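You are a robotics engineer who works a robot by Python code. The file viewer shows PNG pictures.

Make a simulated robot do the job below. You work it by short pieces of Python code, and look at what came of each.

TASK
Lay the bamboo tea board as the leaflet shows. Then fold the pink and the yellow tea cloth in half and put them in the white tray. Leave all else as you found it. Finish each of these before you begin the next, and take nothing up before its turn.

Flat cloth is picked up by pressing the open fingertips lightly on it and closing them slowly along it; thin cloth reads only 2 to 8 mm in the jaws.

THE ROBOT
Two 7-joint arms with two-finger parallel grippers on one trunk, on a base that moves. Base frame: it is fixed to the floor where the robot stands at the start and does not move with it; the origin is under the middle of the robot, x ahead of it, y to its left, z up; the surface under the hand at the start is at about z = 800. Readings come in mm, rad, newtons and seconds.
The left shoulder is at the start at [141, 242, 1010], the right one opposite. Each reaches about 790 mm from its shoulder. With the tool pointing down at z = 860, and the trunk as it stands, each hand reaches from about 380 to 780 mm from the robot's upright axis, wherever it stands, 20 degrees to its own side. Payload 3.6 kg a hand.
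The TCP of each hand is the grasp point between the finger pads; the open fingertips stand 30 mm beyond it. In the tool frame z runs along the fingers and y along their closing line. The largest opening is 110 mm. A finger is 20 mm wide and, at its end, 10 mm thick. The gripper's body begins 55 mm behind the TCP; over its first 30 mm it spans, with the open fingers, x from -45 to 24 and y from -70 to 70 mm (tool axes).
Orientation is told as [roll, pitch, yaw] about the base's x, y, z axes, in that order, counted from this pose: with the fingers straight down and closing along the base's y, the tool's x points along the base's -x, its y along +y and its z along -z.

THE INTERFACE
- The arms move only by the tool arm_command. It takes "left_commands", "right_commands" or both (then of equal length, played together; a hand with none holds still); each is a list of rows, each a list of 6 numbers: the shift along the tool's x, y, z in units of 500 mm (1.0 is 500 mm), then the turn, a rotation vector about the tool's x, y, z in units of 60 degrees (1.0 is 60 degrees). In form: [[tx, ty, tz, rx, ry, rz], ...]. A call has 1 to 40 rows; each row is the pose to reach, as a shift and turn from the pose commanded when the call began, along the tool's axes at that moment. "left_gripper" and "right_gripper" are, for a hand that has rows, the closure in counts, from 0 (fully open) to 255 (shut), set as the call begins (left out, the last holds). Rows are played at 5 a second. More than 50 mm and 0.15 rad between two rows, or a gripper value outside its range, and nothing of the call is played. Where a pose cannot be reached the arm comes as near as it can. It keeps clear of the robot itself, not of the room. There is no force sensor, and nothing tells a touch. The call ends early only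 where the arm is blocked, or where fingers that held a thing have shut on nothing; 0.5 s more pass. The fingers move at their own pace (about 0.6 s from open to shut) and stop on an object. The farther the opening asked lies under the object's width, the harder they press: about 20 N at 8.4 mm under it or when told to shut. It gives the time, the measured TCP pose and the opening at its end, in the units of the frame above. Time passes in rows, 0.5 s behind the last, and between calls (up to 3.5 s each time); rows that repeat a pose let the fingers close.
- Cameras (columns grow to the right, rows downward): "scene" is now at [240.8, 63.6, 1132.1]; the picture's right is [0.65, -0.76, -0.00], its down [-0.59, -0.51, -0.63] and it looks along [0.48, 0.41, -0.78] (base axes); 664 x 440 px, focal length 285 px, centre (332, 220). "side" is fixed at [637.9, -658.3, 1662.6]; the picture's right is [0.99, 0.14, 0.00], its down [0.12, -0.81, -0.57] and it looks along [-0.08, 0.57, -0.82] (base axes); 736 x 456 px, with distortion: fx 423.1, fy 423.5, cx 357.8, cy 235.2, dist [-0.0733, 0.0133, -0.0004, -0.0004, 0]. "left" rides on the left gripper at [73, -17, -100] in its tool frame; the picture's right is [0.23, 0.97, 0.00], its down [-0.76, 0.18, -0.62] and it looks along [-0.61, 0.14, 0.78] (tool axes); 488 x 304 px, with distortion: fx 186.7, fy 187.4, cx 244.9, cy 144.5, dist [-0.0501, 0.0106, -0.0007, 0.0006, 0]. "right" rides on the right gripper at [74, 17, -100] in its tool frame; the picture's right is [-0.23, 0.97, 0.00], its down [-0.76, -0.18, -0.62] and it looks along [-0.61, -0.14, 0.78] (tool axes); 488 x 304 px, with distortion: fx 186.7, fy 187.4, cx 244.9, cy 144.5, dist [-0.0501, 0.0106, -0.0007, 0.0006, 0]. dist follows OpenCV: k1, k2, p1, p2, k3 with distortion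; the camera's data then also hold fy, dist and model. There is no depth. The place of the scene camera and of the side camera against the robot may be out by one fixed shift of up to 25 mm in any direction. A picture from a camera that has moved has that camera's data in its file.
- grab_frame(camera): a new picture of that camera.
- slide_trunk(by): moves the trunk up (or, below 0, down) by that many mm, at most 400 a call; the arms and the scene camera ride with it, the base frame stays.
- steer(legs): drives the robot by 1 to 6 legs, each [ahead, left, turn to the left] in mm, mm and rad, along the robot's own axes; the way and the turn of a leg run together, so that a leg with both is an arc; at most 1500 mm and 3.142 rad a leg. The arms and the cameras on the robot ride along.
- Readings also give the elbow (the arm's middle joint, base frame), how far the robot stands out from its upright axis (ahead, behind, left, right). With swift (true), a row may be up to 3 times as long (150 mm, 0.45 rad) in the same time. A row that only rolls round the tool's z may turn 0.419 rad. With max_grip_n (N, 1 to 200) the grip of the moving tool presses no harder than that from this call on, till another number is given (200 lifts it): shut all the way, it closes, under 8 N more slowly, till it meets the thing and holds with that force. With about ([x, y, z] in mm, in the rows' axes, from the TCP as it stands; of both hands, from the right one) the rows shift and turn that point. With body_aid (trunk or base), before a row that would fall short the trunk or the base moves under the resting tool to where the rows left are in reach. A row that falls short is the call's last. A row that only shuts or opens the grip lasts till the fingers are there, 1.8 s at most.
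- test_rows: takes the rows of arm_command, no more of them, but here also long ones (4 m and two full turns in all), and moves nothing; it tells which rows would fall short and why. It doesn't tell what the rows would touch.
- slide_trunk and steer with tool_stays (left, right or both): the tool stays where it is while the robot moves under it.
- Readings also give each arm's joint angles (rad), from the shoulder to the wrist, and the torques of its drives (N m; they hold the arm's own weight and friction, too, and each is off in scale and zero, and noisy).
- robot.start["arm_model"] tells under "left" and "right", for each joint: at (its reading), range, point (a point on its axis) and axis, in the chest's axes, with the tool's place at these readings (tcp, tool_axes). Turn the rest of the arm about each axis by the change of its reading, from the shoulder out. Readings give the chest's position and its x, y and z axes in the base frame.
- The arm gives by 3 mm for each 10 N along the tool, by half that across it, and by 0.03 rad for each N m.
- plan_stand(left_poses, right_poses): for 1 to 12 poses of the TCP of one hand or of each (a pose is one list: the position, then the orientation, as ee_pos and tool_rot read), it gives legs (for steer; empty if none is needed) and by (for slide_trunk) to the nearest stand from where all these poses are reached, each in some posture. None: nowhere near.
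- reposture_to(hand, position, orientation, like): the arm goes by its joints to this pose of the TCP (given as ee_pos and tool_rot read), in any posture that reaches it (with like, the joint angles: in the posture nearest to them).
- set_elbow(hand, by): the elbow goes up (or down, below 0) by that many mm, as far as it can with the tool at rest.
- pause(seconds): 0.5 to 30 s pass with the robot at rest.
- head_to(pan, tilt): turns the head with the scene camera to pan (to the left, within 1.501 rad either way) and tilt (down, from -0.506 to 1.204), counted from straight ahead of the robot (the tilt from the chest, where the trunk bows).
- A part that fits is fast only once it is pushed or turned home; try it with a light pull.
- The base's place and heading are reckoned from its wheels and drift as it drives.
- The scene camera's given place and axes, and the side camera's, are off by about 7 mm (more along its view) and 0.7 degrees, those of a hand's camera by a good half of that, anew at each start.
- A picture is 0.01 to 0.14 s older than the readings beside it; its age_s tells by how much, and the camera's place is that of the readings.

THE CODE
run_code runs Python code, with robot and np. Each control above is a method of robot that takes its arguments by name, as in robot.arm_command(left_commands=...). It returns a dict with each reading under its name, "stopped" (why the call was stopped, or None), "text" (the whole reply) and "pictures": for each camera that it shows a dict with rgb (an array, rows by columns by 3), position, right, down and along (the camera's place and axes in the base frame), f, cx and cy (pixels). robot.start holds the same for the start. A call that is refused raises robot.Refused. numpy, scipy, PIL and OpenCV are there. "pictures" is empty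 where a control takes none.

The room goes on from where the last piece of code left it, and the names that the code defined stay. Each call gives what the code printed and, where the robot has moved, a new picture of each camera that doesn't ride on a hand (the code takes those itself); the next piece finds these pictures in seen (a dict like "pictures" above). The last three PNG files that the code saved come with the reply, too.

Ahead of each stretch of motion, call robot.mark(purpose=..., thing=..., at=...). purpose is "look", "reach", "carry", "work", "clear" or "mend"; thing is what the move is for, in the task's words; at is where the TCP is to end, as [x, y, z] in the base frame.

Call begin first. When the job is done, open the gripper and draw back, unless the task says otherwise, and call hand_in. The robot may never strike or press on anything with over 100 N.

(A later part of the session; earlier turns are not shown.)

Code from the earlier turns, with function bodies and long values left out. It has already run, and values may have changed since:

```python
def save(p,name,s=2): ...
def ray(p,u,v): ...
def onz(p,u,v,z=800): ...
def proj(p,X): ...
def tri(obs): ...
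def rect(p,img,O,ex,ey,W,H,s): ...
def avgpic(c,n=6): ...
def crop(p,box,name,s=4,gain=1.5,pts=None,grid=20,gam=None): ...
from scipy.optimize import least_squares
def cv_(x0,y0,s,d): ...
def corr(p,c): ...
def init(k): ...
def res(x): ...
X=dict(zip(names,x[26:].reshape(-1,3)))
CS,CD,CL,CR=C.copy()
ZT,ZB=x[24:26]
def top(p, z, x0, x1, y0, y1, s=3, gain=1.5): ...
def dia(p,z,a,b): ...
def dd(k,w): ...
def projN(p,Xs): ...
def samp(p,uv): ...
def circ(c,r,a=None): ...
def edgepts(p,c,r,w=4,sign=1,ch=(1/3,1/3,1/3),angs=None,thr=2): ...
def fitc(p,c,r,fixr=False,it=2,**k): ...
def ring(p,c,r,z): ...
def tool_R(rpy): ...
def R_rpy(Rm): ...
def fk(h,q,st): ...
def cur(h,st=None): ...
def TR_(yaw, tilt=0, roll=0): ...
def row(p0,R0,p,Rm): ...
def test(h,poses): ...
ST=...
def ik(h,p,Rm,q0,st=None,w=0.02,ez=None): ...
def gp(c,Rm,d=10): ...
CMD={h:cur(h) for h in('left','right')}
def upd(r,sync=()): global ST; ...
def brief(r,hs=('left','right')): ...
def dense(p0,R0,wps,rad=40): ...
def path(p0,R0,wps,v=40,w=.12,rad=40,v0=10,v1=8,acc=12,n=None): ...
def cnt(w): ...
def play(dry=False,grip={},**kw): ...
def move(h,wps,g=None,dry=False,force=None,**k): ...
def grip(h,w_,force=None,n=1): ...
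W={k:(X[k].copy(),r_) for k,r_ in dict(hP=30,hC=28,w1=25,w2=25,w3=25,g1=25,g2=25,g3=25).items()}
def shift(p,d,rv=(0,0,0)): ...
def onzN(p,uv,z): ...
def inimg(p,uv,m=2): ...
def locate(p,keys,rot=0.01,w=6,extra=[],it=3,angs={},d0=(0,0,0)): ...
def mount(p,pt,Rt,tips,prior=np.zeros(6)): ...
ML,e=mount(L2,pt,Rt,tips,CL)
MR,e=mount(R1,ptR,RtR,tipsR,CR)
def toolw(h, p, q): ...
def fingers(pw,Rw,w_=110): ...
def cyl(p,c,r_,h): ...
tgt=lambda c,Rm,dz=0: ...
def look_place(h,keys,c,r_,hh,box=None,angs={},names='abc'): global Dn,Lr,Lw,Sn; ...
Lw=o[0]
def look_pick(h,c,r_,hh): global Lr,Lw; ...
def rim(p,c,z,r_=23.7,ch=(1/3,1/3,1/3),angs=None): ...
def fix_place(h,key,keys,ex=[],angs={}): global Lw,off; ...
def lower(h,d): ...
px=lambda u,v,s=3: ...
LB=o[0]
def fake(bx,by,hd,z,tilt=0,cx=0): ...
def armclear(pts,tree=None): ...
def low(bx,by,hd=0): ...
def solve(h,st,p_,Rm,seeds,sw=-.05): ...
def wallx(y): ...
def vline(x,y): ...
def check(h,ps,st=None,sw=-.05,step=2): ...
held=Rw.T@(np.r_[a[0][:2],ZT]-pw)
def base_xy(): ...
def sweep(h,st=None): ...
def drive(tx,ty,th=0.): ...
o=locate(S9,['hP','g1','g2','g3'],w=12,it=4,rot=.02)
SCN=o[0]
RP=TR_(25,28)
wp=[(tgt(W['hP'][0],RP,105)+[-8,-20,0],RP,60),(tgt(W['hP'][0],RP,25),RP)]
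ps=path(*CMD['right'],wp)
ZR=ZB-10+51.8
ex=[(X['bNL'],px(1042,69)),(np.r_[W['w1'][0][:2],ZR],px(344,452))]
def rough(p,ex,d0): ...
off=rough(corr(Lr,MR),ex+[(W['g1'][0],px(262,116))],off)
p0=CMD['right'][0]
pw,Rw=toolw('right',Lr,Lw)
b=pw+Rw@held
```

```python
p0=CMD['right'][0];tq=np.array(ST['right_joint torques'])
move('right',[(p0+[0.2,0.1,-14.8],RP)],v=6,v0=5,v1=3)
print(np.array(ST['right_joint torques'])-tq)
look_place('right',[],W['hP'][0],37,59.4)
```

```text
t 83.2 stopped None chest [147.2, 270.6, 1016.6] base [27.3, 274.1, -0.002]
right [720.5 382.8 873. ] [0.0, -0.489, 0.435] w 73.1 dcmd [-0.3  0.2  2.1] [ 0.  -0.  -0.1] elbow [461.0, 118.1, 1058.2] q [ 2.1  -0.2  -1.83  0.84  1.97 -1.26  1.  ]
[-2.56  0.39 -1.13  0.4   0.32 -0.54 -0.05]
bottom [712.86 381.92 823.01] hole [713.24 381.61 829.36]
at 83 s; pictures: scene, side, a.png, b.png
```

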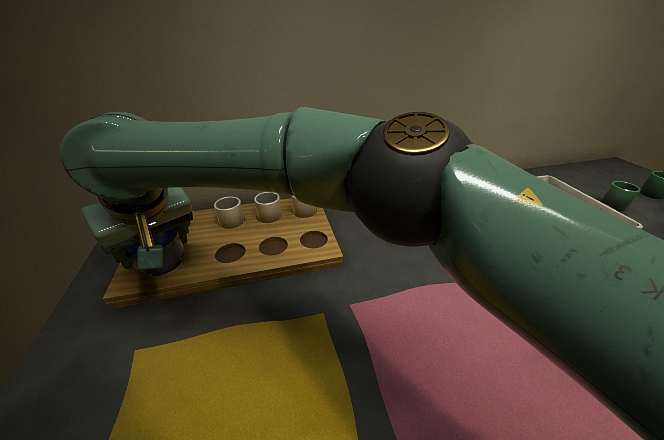

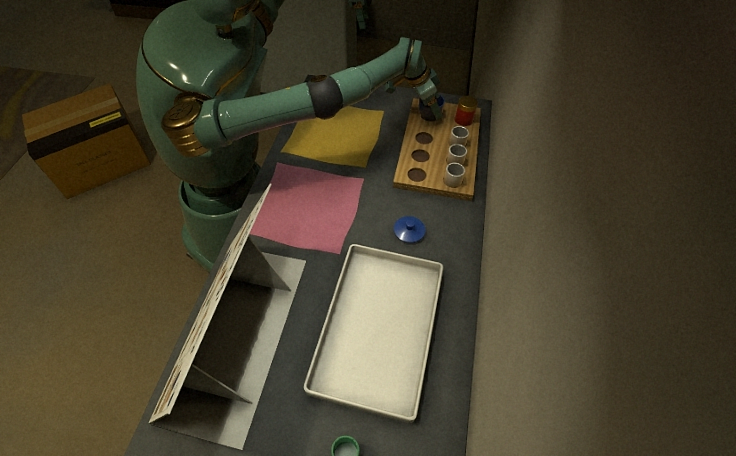

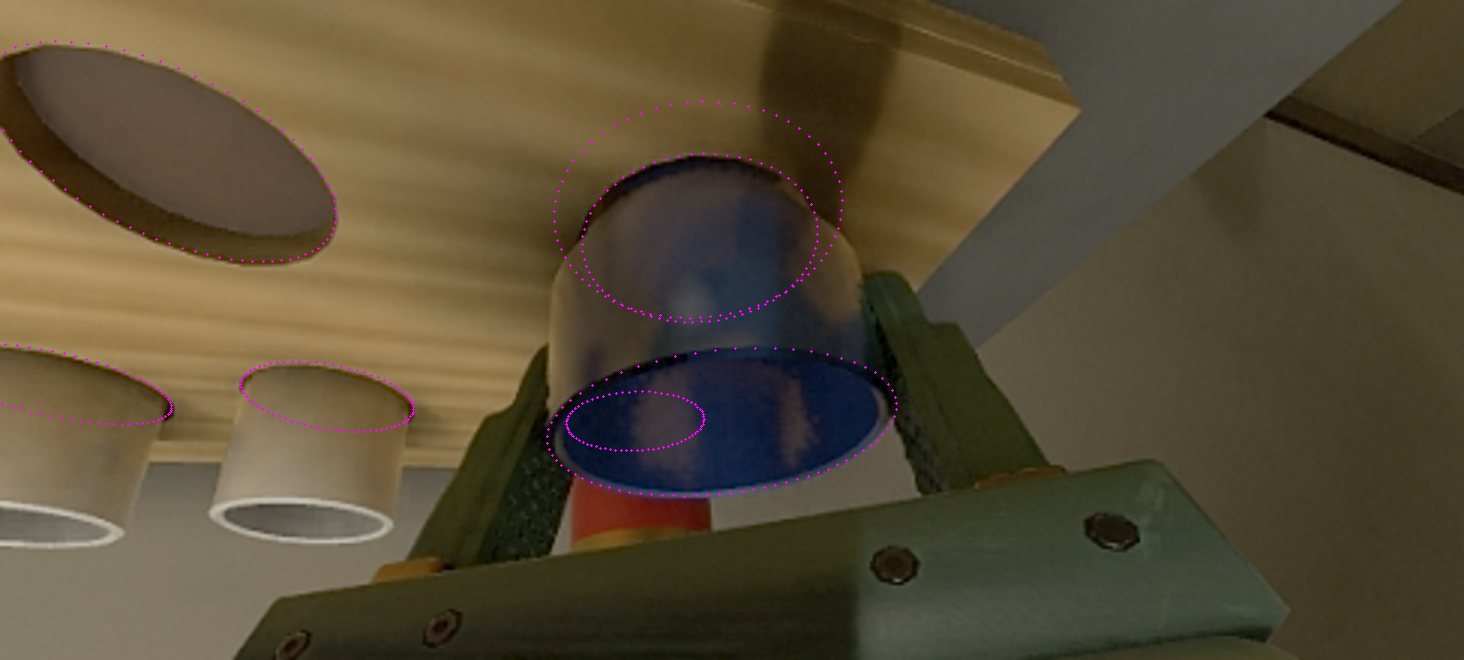

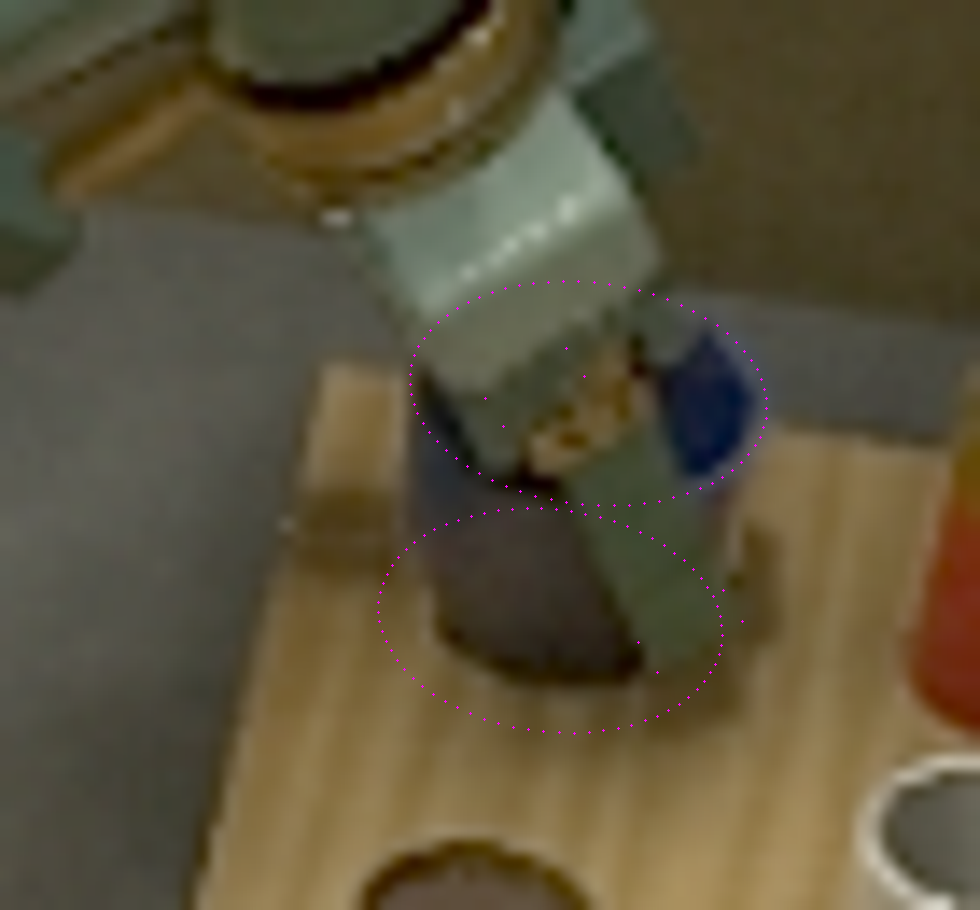

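```python
p0=CMD['right'][0];b=base_xy();CAR=np.array([b[0]+600,b[1]-320,1130]);RCAR=TR_(15,28)
robot.mark(purpose="clear",thing="blue tea pot",at=CAR.round().tolist())
grip('right',96)
ps=path(*CMD['right'],[(p0-RP[:,2]*90,RP,30),(np.array([650,230,1130]),TR_(20,28),70),(CAR,RCAR)],v=45);check('right',ps,sw=0.15)
play(right=ps,grip={'right':96});print('sweep',sweep('right'))
S10=dict(SCN);S10['rgb']=avgpic('scene')['rgb'];D10=corr(avgpic('side'),CD)
hP=W['hP'][0]
X1=tri([(S10,*proj(S10,[*hP[:2],882])),(D10,*proj(D10,[*hP[:2],882]))])
for z in(879,882,885): print(z,fitc(S10,[*hP[:2],z],34,sign=1,w=4,ch=(1,1,0),thr=.5)[:4],fitc(D10,[*hP[:2],z],34,sign=1,w=4,ch=(1,1,0),thr=.5)[:4])
crop(S10,(100,170,350,310),'a.png',5,gam=.6,grid=0,pts=ring(S10,hP,37,882))
crop(LB,(130,45,230,125),'b.png',10,gam=.7,grid=0,pts=np.vstack([ring(LB,[681.5,-38.6],39,ZT+10),ring(LB,[681.5,-38.6],10,838.2),ring(LB,[681.5,-38.6],9,ZT+15)]))
```

```text
t 84.0 stopped None chest [148.0, 270.8, 1016.3] base [27.3, 274.1, -0.003]
right [720.8 382.2 870.5] [-0.002, -0.487, 0.433] w 96.2 dcmd [-0.  -0.4 -0.4] [-0.1  0.  -0.2] elbow [461.0, 117.1, 1058.0] q [ 2.1  -0.2  -1.83  0.84  1.96 -1.26  1.01]
arm,cam,err [(224, 552, 0), (215, 523, 0), (192, 471, 0), (171, 426, 0), (145, 370, 0), (118, 295, 0), (130, 225, 0), (145, 186, 0), (147, 180, 0)] [ 2.86  0.87 -2.01  1.48  2.53 -1.77  0.84]
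t 87.7 stopped None chest [148.1, 270.6, 1016.1] base [27.3, 274.1, -0.002]
right [ 624.3  -49.3 1129.6] [0.004, -0.492, 0.26] w 96.2 dcmd [-0.4 -0.6 -0.4] [ 0.2 -0.1  0. ] elbow [325.1, -202.0, 1149.0] q [ 2.64  0.92 -1.67  1.49  2.46 -1.97  0.99]
sweep 110.0
879 (array([716.77, 383.87, 879.  ]), np.float64(33.96), 0.2, 72) (array([713.2, 385.4, 879. ]), np.float64(33.47), 0.41, 72)
882 (array([712.34, 382.22, 882.  ]), np.float64(33.62), 0.26, 72) (array([712.91, 381.39, 882.  ]), np.float64(33.31), 0.42, 72)
885 (array([712.02, 381.06, 885.  ]), np.float64(36.57), 0.75, 69) (array([712.63, 377.41, 885.  ]), np.float64(33.15), 0.43, 72)
at 88 s; pictures: scene, side, a.png, b.png
```

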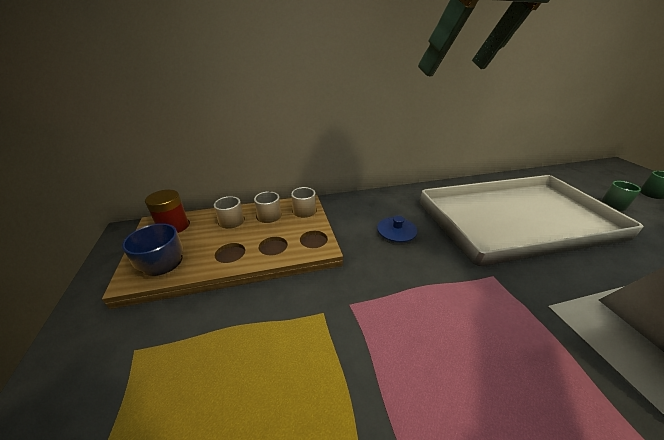

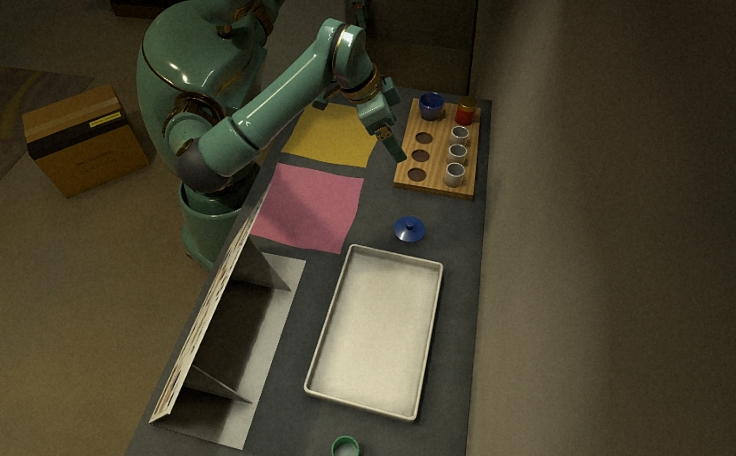

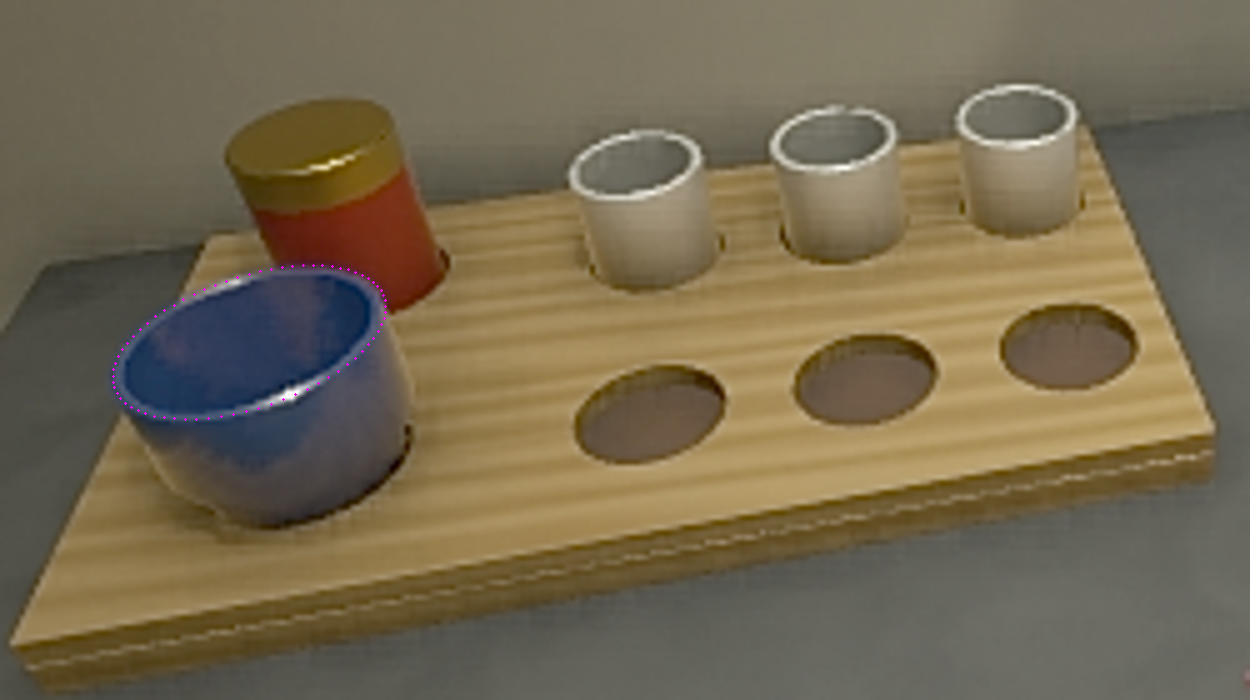

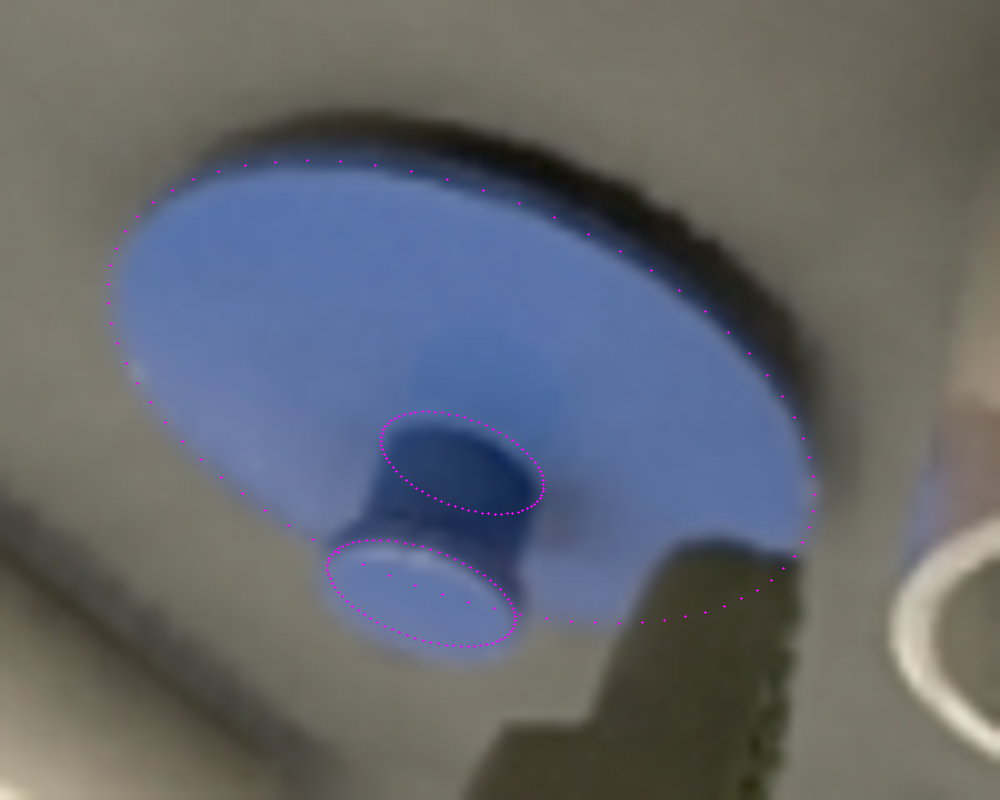

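```python
LID=np.array([681.5,-38.6,ZT]);RA=TR_(-25,15);PA=gp(LID+[0,0,29],RA,23)
robot.mark(purpose="reach",thing="blue lid",at=PA.round().tolist())
r=drive(5,30)
S11=corr(avgpic('scene'),CS)
o=locate(S11,['g1','g2','g3'],w=12,it=4,rot=.008,extra=[]);print(o[1:]);SCN=o[0]
crop(o[0],(0,80,500,440),'a.png',3,gam=.6,grid=0,pts=np.vstack([ring(o[0],W[k][0],W[k][1],ZB) for k in W]+[projN(o[0],[X[k] for k in ['bNL','bNR','bFR','bFL','knob','yFL','yFR','pFL','pFR','tBL','trFL']])]))
```

```text
t 90.0 stopped None chest [128.4, 34.0, 1016.2] base [6.3, 34.3, -0.009]
left [457.8 431.3 969.9] [0.0, -0.182, -0.007] w 56.7 dcmd [0. 0. 0.] [0. 0. 0.] elbow [208.9, 582.0, 1034.1] q [ 2.22  1.46 -1.36  2.1   2.62 -2.34  1.54]
right [ 604.1 -285.9 1130.1] [0.0, -0.49, 0.26] w 96.2 dcmd [0. 0. 0.] [0. 0. 0.] elbow [305.1, -438.0, 1150.0] q [ 2.64  0.91 -1.67  1.49  2.47 -1.97  0.99]
(array([-3.89,  2.94, -2.07]), array([0.12, 0.13, 0.31]), 0.19)
at 90 s; pictures: scene, side, a.png
```

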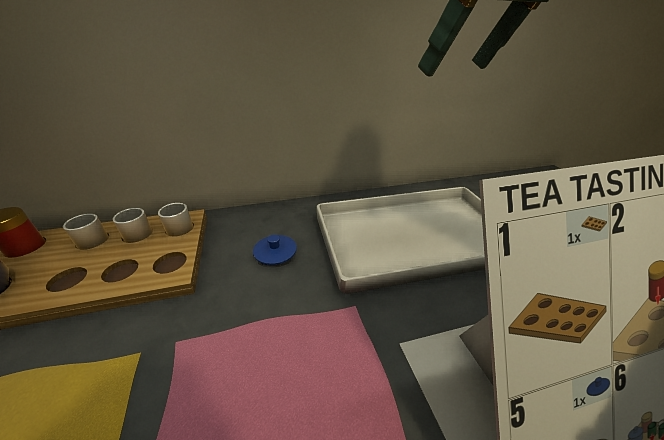

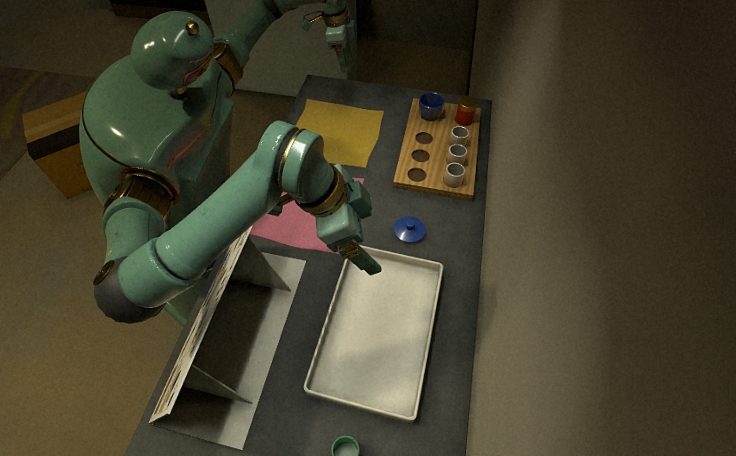

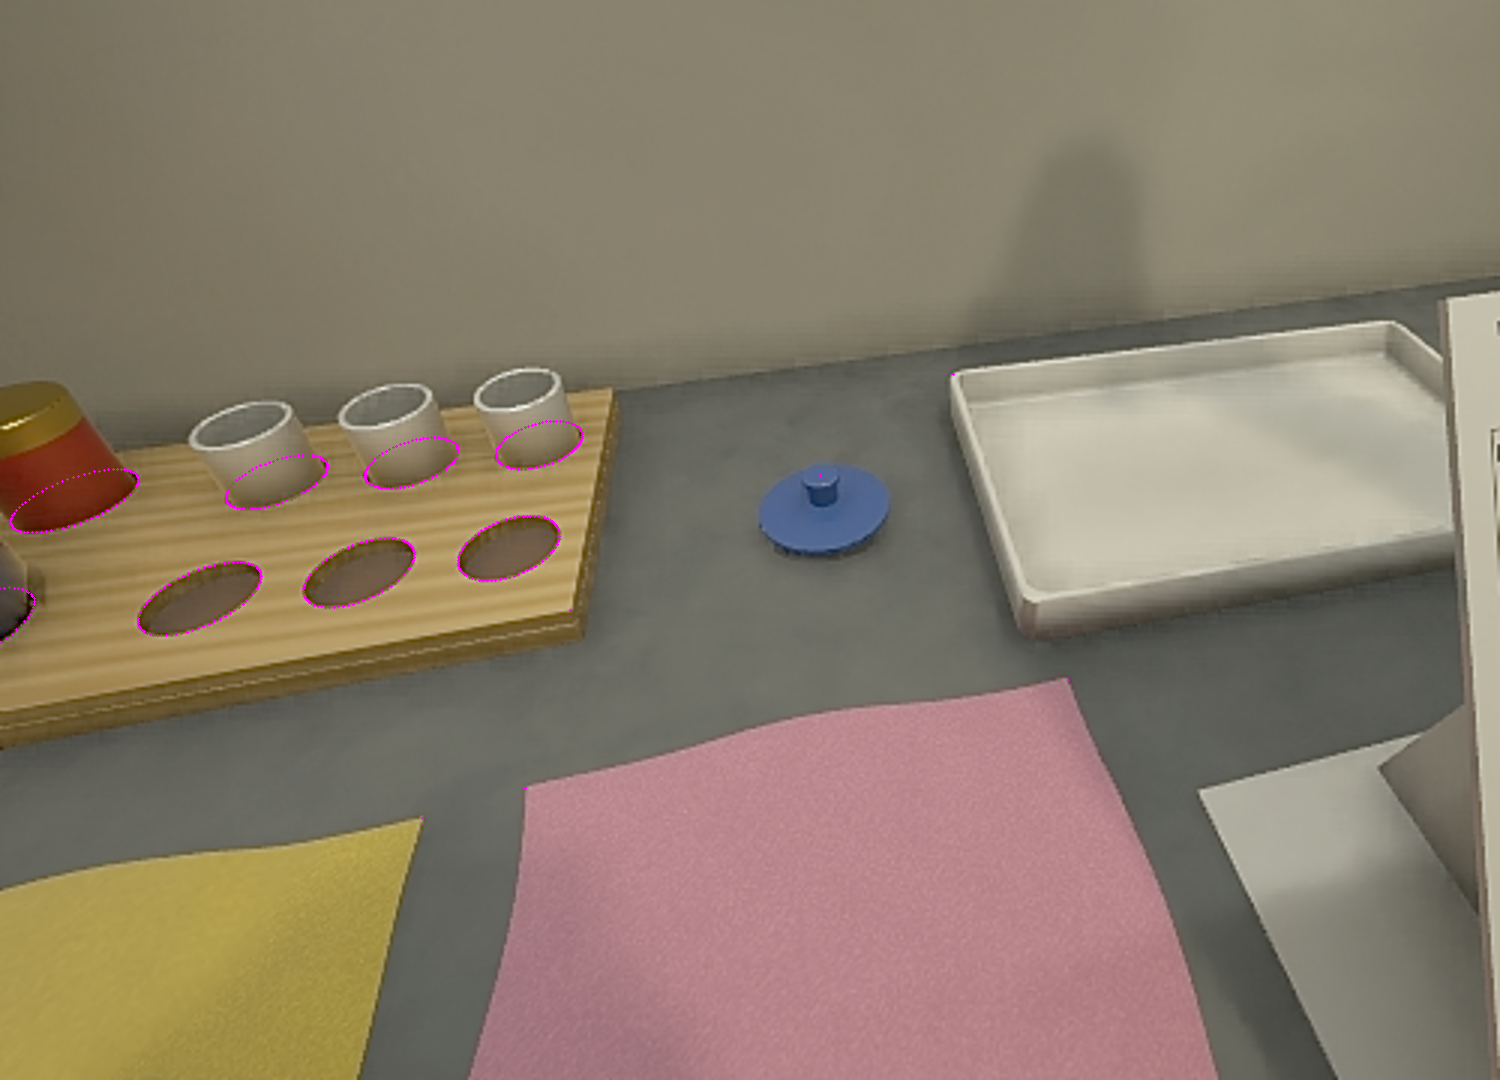

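```python
off=np.array([-8,-1.5,2.5])
robot.mark(purpose="reach",thing="blue lid",at=(PA-off).round().tolist())
ps=path(*CMD['left'],[(PA-off-RA[:,2]*95+[-10,20,0],RA,45),(PA-off-RA[:,2]*42,RA)],v=45);check('left',ps)
play(left=ps,dry=True)
play(left=ps,grip={'left':44})
look_pick('left',LID+[0,0,10],38.5,0)
```

```text
arm,cam,err [(469, 563, 0), (469, 514, 0), (458, 444, 0), (392, 376, 0), (334, 313, 0), (289, 260, 0), (268, 238, 0), (268, 245, 0), (268, 245, 0)] [ 2.   -0.08 -1.45  0.92  1.99 -1.8   1.14]
15 rows: every row is in reach
t 93.4 stopped None chest [128.6, 33.5, 1016.1] base [6.3, 34.2, -0.009]
left [673.9 -30.7 894.2] [0.002, -0.257, -0.438] w 43.8 dcmd [-0.4 -0.7 -0.7] [ 0.2  0.2 -0.1] elbow [456.1, 214.9, 1024.0] q [ 1.94 -0.1  -1.33  0.92  1.91 -1.89  1.17]
at 93 s; pictures: scene, side, a.png
```

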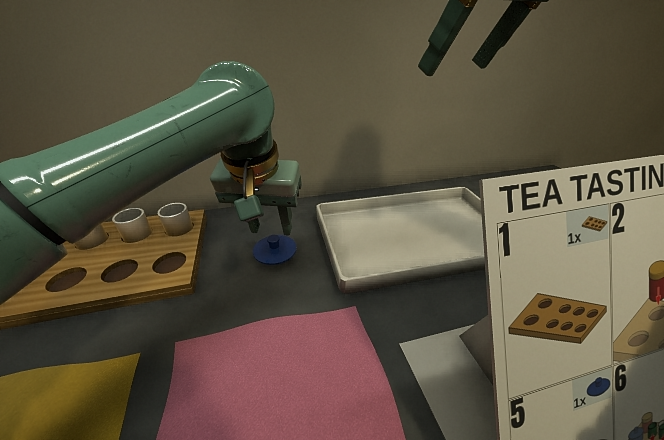

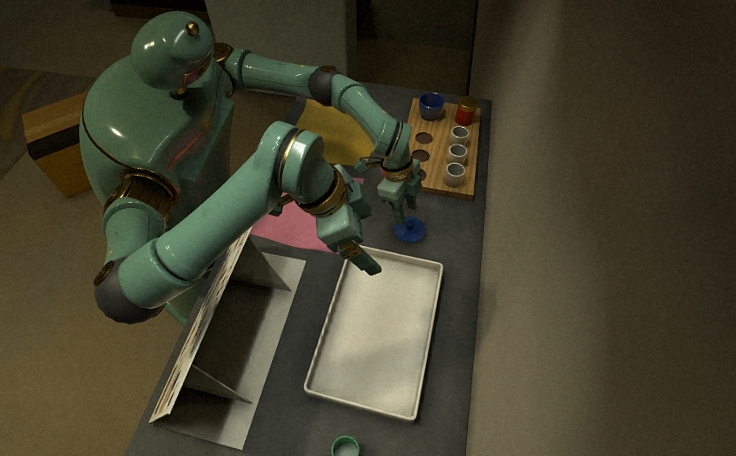

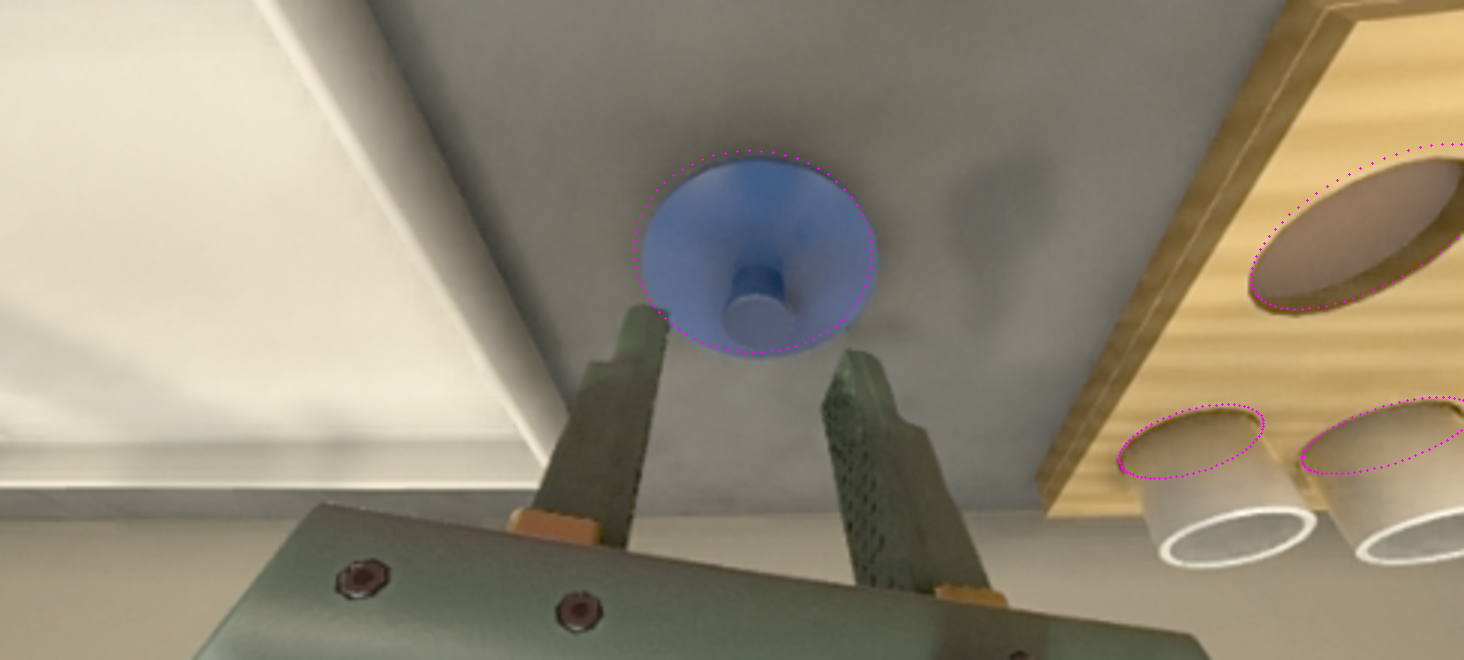

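```python
ex=[(X['bNR'],px(1355,23)),(X['bFR'],px(1047,517)),(np.r_[W['w3'][0][:2],ZR],px(1237,537))]
o=locate(corr(Lr,ML),['g3'],extra=ex,rot=.006,d0=off);print(o[1:])
pw,Rw=toolw('left',Lr,o[0]);off=pw-cur('left')[0];print('off',off);dR=Rw@cur('left')[1].T
a=fitc(o[0],LID+[0,0,10],38.5,sign=-1,w=3,ch=(-1,0,1));print(a[:4],onz(o[0],*px(759,320),838.5))
cc=np.r_[a[0][:2],ZT];PA=gp(cc+[0,0,28.5],RA,23)
move('left',[(PA-off,RA)],v=20)
r=grip('left',0,force=15)
pw,Rw=cur('left');pw=pw+off;Rw=dR@Rw;held=Rw.T@(cc-pw);print('held',held)
look_pick('left',cc+[0,0,10],38.5,0)
```

```text
(array([-12.54,  -3.87,   3.69]), array([ 0.12, -0.07,  0.07]), 0.13)
off [-12.42  -3.6    3.76]
(array([681.23, -39.18, 815.65]), np.float64(39.11), 0.12, 72) [681.   -38.15 838.5 ]
t 94.5 stopped None chest [128.7, 33.6, 1016.0] base [6.3, 34.2, -0.009]
left [688.1 -33.5 852. ] [0.002, -0.258, -0.438] w 43.8 dcmd [-0.1 -0.4 -0.6] [ 0.2  0.2 -0.1] elbow [453.1, 202.9, 1002.0] q [ 1.87 -0.13 -1.35  0.83  1.81 -1.79  1.07]
t 95.4 stopped None chest [128.4, 33.5, 1016.1] base [6.3, 34.2, -0.009]
left [688.  -33.2 852.4] [0.002, -0.258, -0.438] w 21.0 dcmd [-0.2 -0.1 -0.2] [ 0.2  0.2 -0.1] elbow [453.1, 202.9, 1002.0] q [ 1.87 -0.14 -1.35  0.82  1.81 -1.79  1.06]
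held [ 6.98  0.01 50.4 ]
at 95 s; pictures: scene, side, a.png
```

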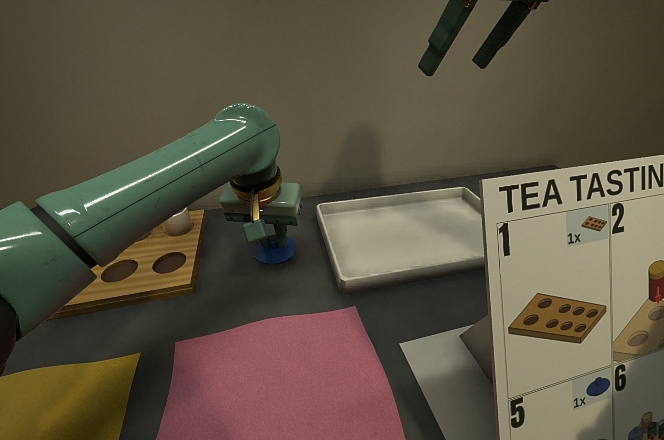

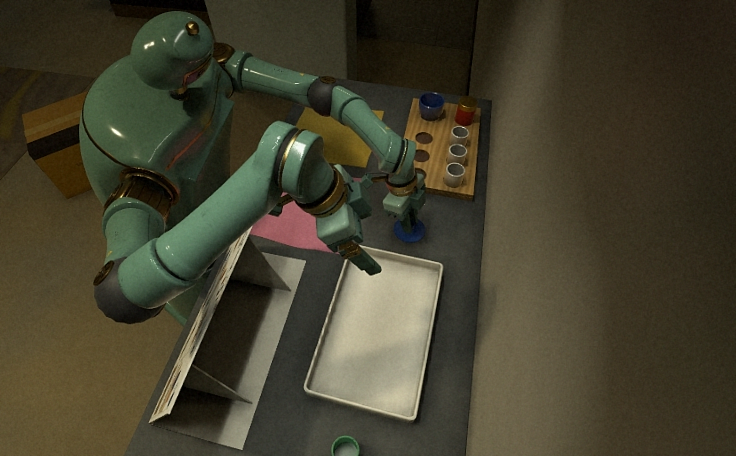

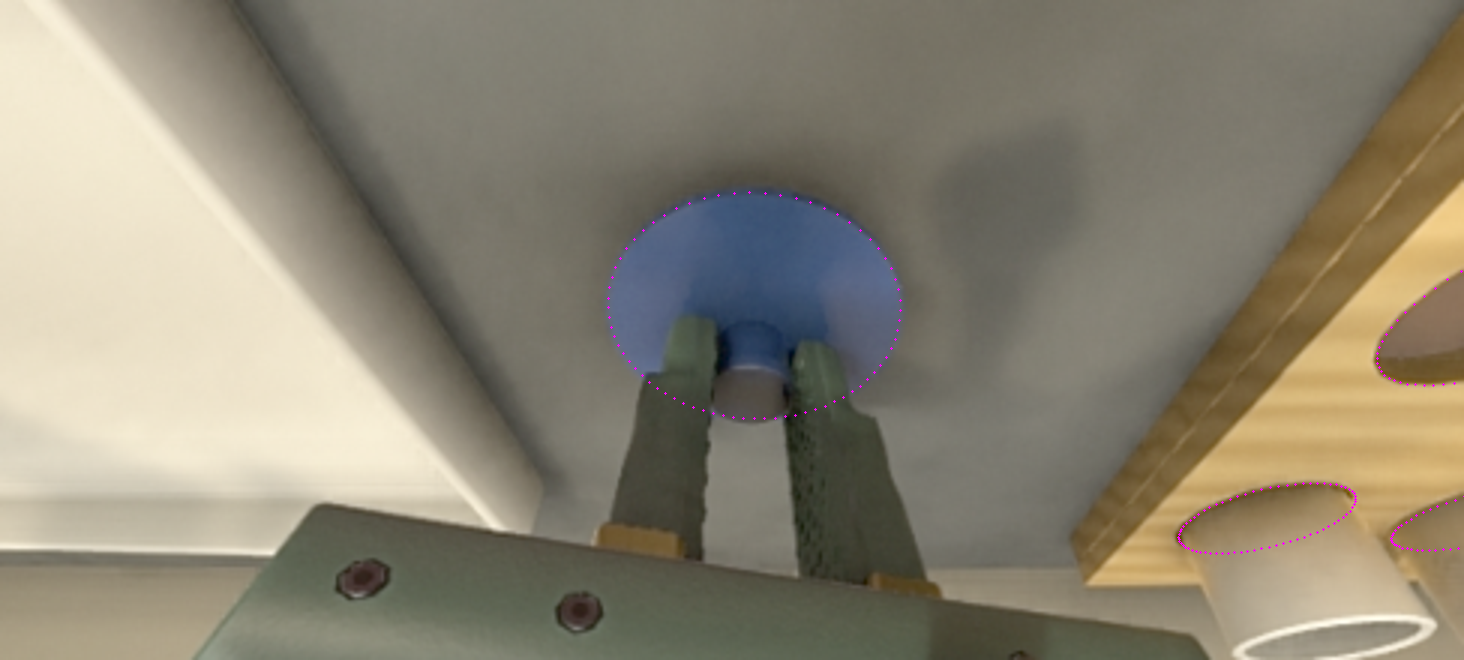

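```python
PR=np.array([712.8,382,881.6]);RP=TR_(5,15);off=np.array([-11,-3.5,2])
tl=lambda dz:PR+[0,0,dz]-RP@held-off
p0=CMD['left'][0]
robot.mark(purpose="carry",thing="blue lid",at=tl(-7.5).round().tolist())
ps=path(*CMD['left'],[(p0+[0,15,95],RA,45),(tl(45)+[-4,-10,0],RP,30),(tl(12),RP)]);play(left=ps,dry=True);play(left=ps)
Lr=avgpic('left');Lw=shift(corr(Lr,ML),off);Dn=corr(avgpic('side'),CD)
pw,Rw=cur('left');b=pw+off+Rw@held
def showlid():
    crop(Lw,(0,0,488,220),'a.png',3,grid=0,gam=.6,pts=np.vstack([ring(Lw,b,38.5,b[2]+10),ring(Lw,PR,37,PR[2])]+[ring(Lw,W[k][0],W[k][1],ZB) for k in W]))
    crop(Dn,(400,70,460,130),'b.png',14,grid=0,gam=.6,pts=np.vstack([ring(Dn,b,38.5,b[2]+10),ring(Dn,PR,37,PR[2])]))
showlid()
```

```text
16 rows: every row is in reach
t 99.1 stopped None chest [128.6, 33.7, 1016.1] base [6.3, 34.2, -0.009]
left [717.1 384.7 941.9] [0.0, -0.26, 0.089] w 20.6 dcmd [-0.4 -0.2 -0.2] [-0.   0.1  0.1] elbow [404.0, 455.1, 1032.1] q [ 1.97  0.7  -1.23  1.1   2.02 -2.08  1.15]
at 99 s; pictures: scene, side, a.png, b.png
```

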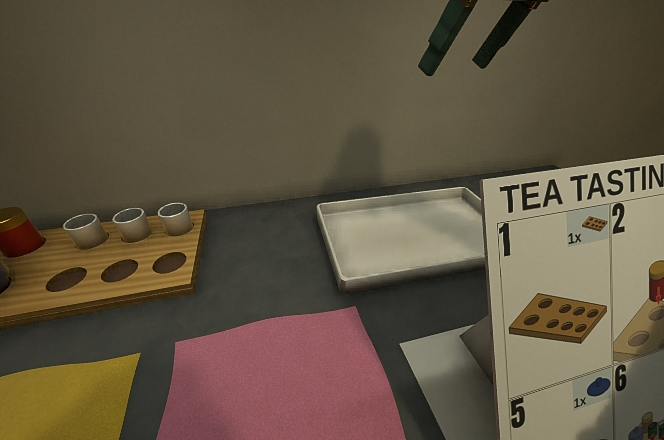

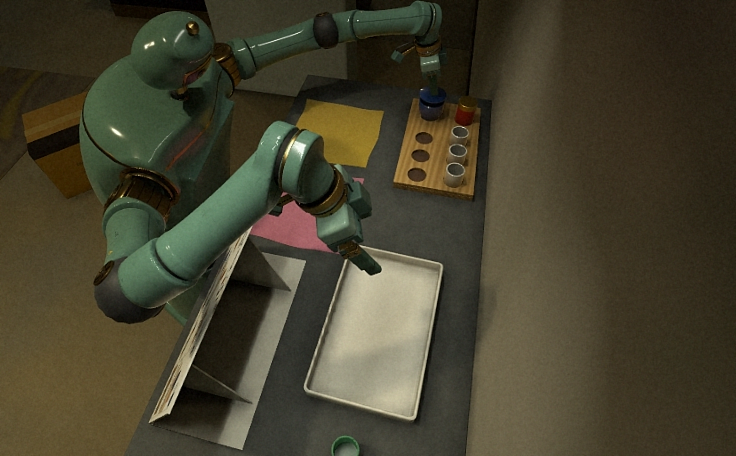

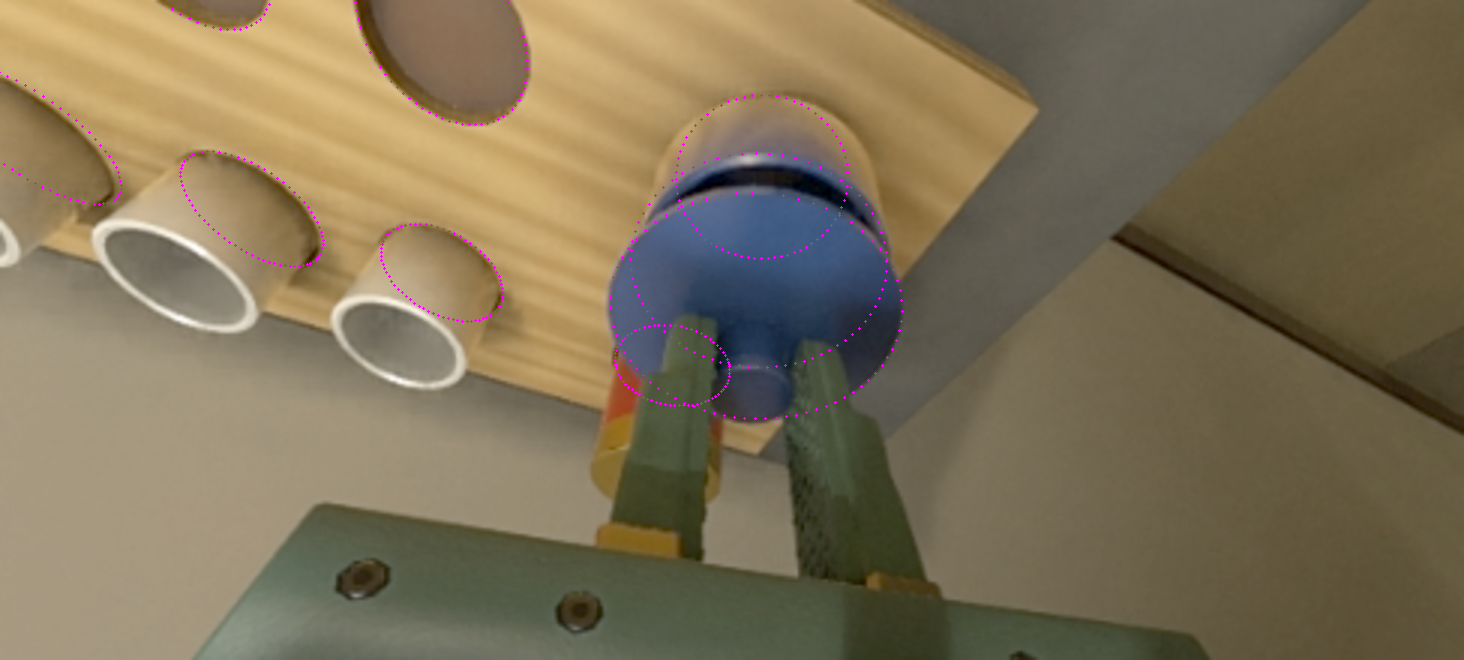

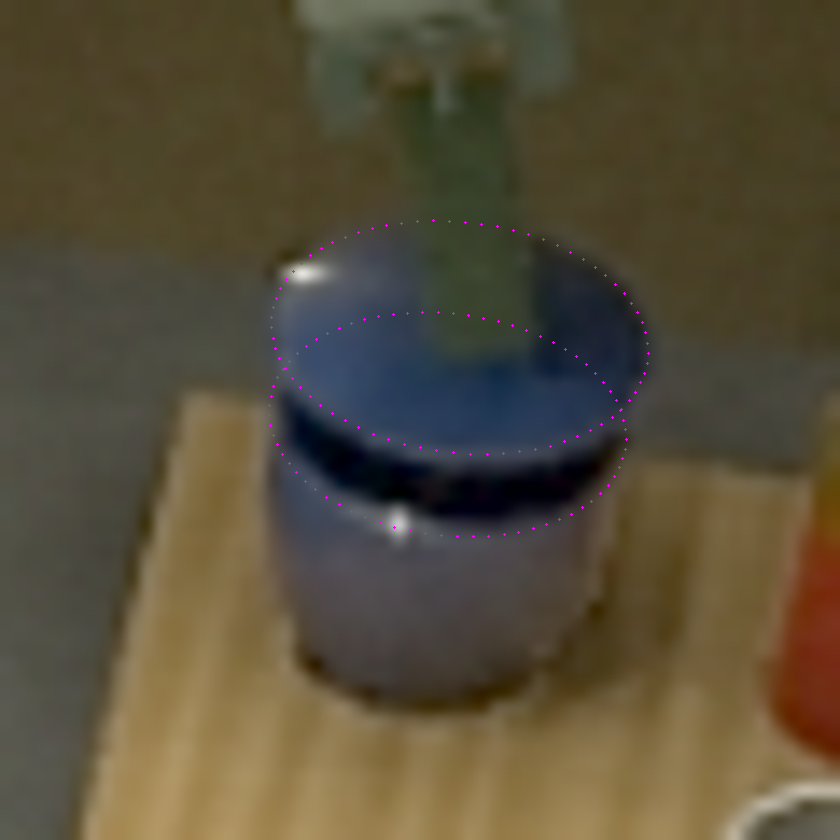

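```python
p0=CMD['left'][0];tq=np.array(ST['left_joint torques'])
move('left',[(p0+[.3,.7,-5],RP,2),(p0+[.3,.7,-19],RP)],v=7,v0=5,v1=3)
print(np.array(ST['left_joint torques'])-tq)
Lr=avgpic('left');Lw=shift(corr(Lr,ML),off);Dn=corr(avgpic('side'),CD)
pw,Rw=cur('left');b=pw+off+Rw@held;print(b);showlid()
```

```text
t 100.0 stopped None chest [128.7, 33.8, 1016.0] base [6.3, 34.3, -0.009]
left [717.4 385.9 922.9] [0.002, -0.258, 0.089] w 20.6 dcmd [-0.4  0.3 -0.2] [0.1 0.2 0.1] elbow [403.0, 458.1, 1021.9] q [ 1.93  0.72 -1.23  1.12  1.98 -2.04  1.13]
[ 0.23 -0.18  0.19  0.17  0.17  0.08 -0.04]
[712.48 383.05 874.39]
at 100 s; pictures: scene, side, a.png, b.png
```

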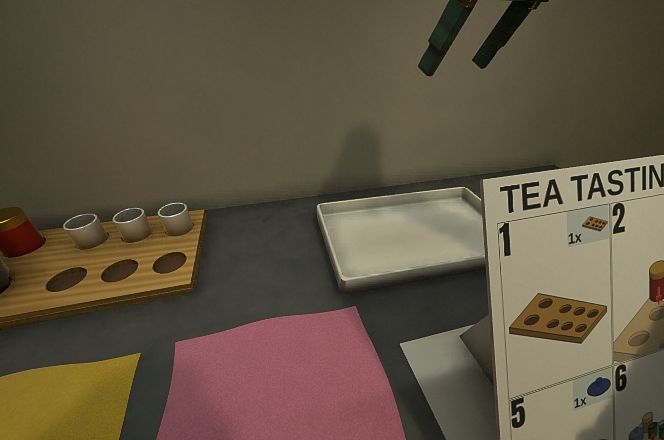

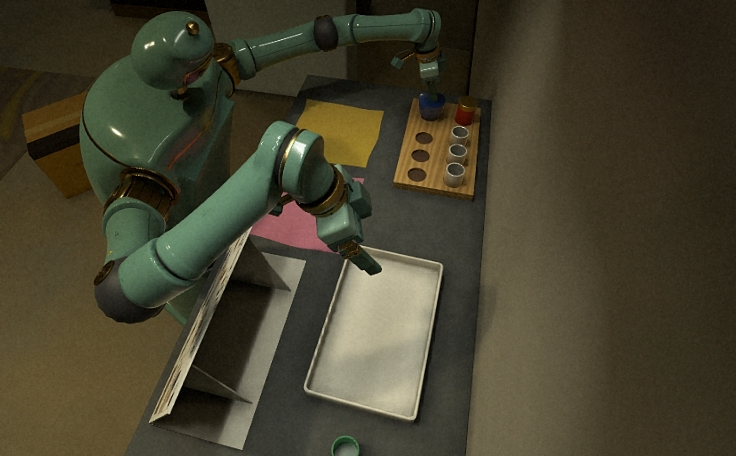

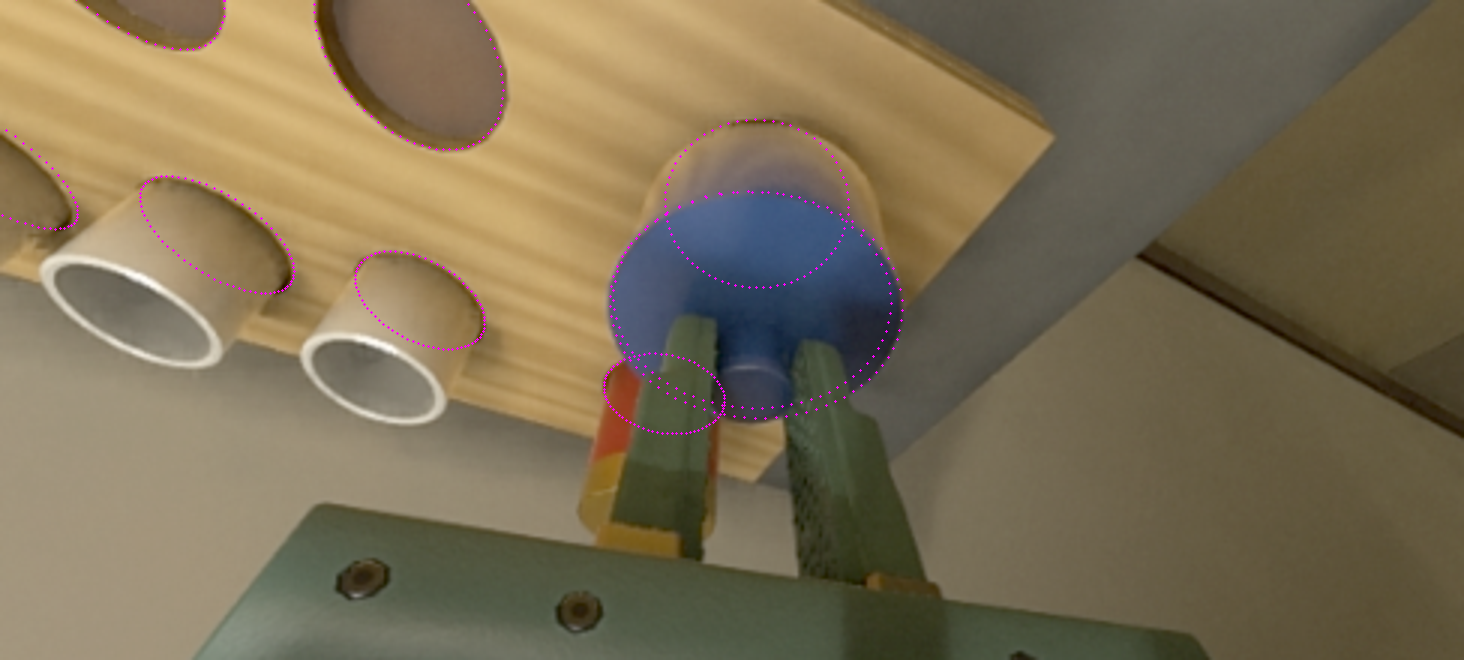

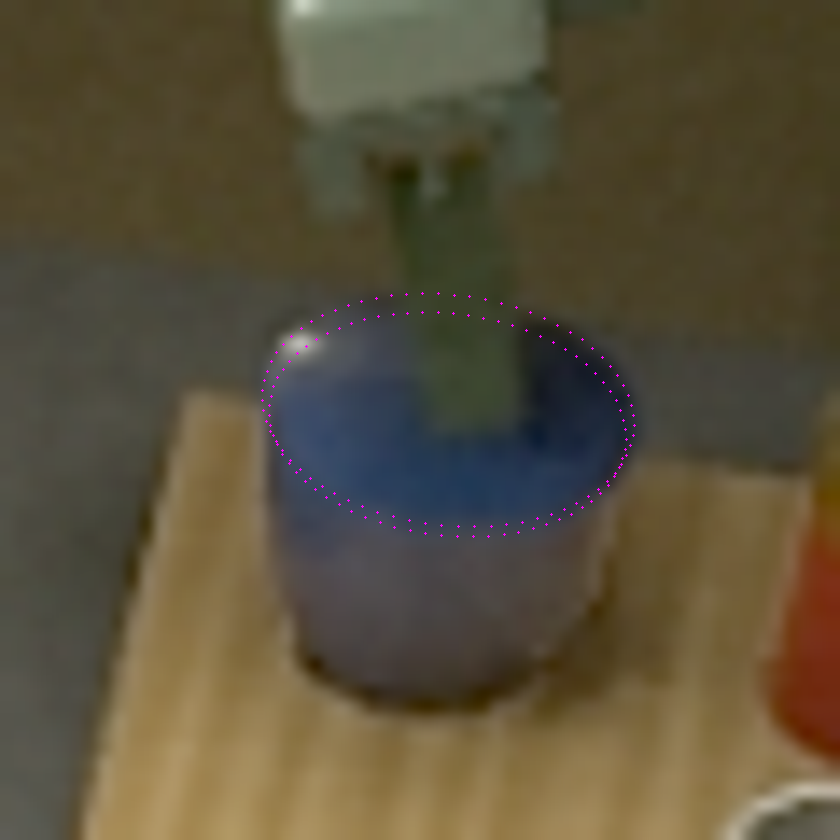

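```python
p0=CMD['left'][0];b=base_xy();PARK=np.array([b[0]+470,b[1]+400,985.])
robot.mark(purpose="clear",thing="blue lid",at=PARK.round().tolist())
grip('left',45)
Lr=avgpic('left');Lw=shift(corr(Lr,ML),off);print(fitc(Lw,[*PR[:2],884],39,sign=-1,w=3,ch=(-1,0,1),angs=np.arange(80,280,4))[:4])
move('left',[(p0-RP[:,2]*65,RP,30),(PARK,TR_(0,10))],v=45)
Dn=corr(avgpic('side'),CD);crop(Dn,(400,80,490,200),'a.png',8,gam=.6,grid=0)
print('sweep',sweep('right'))
robot.mark(purpose="reach",thing="green cup",at=[560,-700,1130])
r=drive(-34,-385)
R11=avgpic('right');R11c=corr(R11,MR);crop(R11c,(0,0,488,220),'b.png',3,gam=.6,grid=0)
```

```text
t 100.6 stopped None chest [128.6, 33.7, 1016.1] base [6.3, 34.2, -0.009]
left [718.  384.6 923. ] [0.002, -0.258, 0.089] w 44.8 dcmd [ 0.2 -1.  -0.1] [0.1 0.2 0.1] elbow [403.0, 457.1, 1022.0] q [ 1.93  0.71 -1.23  1.12  1.98 -2.04  1.13]
(array([712.33, 382.85, 884.  ]), np.float64(38.39), 0.12, 48)
t 103.1 stopped None chest [128.6, 33.7, 1016.0] base [6.3, 34.2, -0.009]
left [476.4 434.3 984.8] [0.0, -0.18, 0.003] w 44.8 dcmd [ 0.2 -0.4 -0.2] [ 0.  -0.3  0.2] elbow [226.9, 577.1, 1041.0] q [ 2.22  1.4  -1.35  2.01  2.65 -2.4   1.57]
sweep 111.0
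t 106.1 stopped None chest [89.4, -383.4, 1015.9] base [-32.3, -378.7, -0.005]
left [435.1  18.3 985. ] [0.002, -0.178, 0.009] w 44.8 dcmd [0. 0. 0.] [0. 0. 0.] elbow [185.9, 160.1, 1041.1] q [ 2.22  1.4  -1.35  2.01  2.65 -2.4   1.57]
right [ 566.4 -701.4 1129.7] [0.0, -0.489, 0.265] w 96.2 dcmd [0. 0. 0.] [0. 0. 0.] elbow [268.0, -853.8, 1149.1] q [ 2.64  0.91 -1.68  1.49  2.47 -1.97  0.99]
at 106 s; pictures: scene, side, a.png, b.png
```

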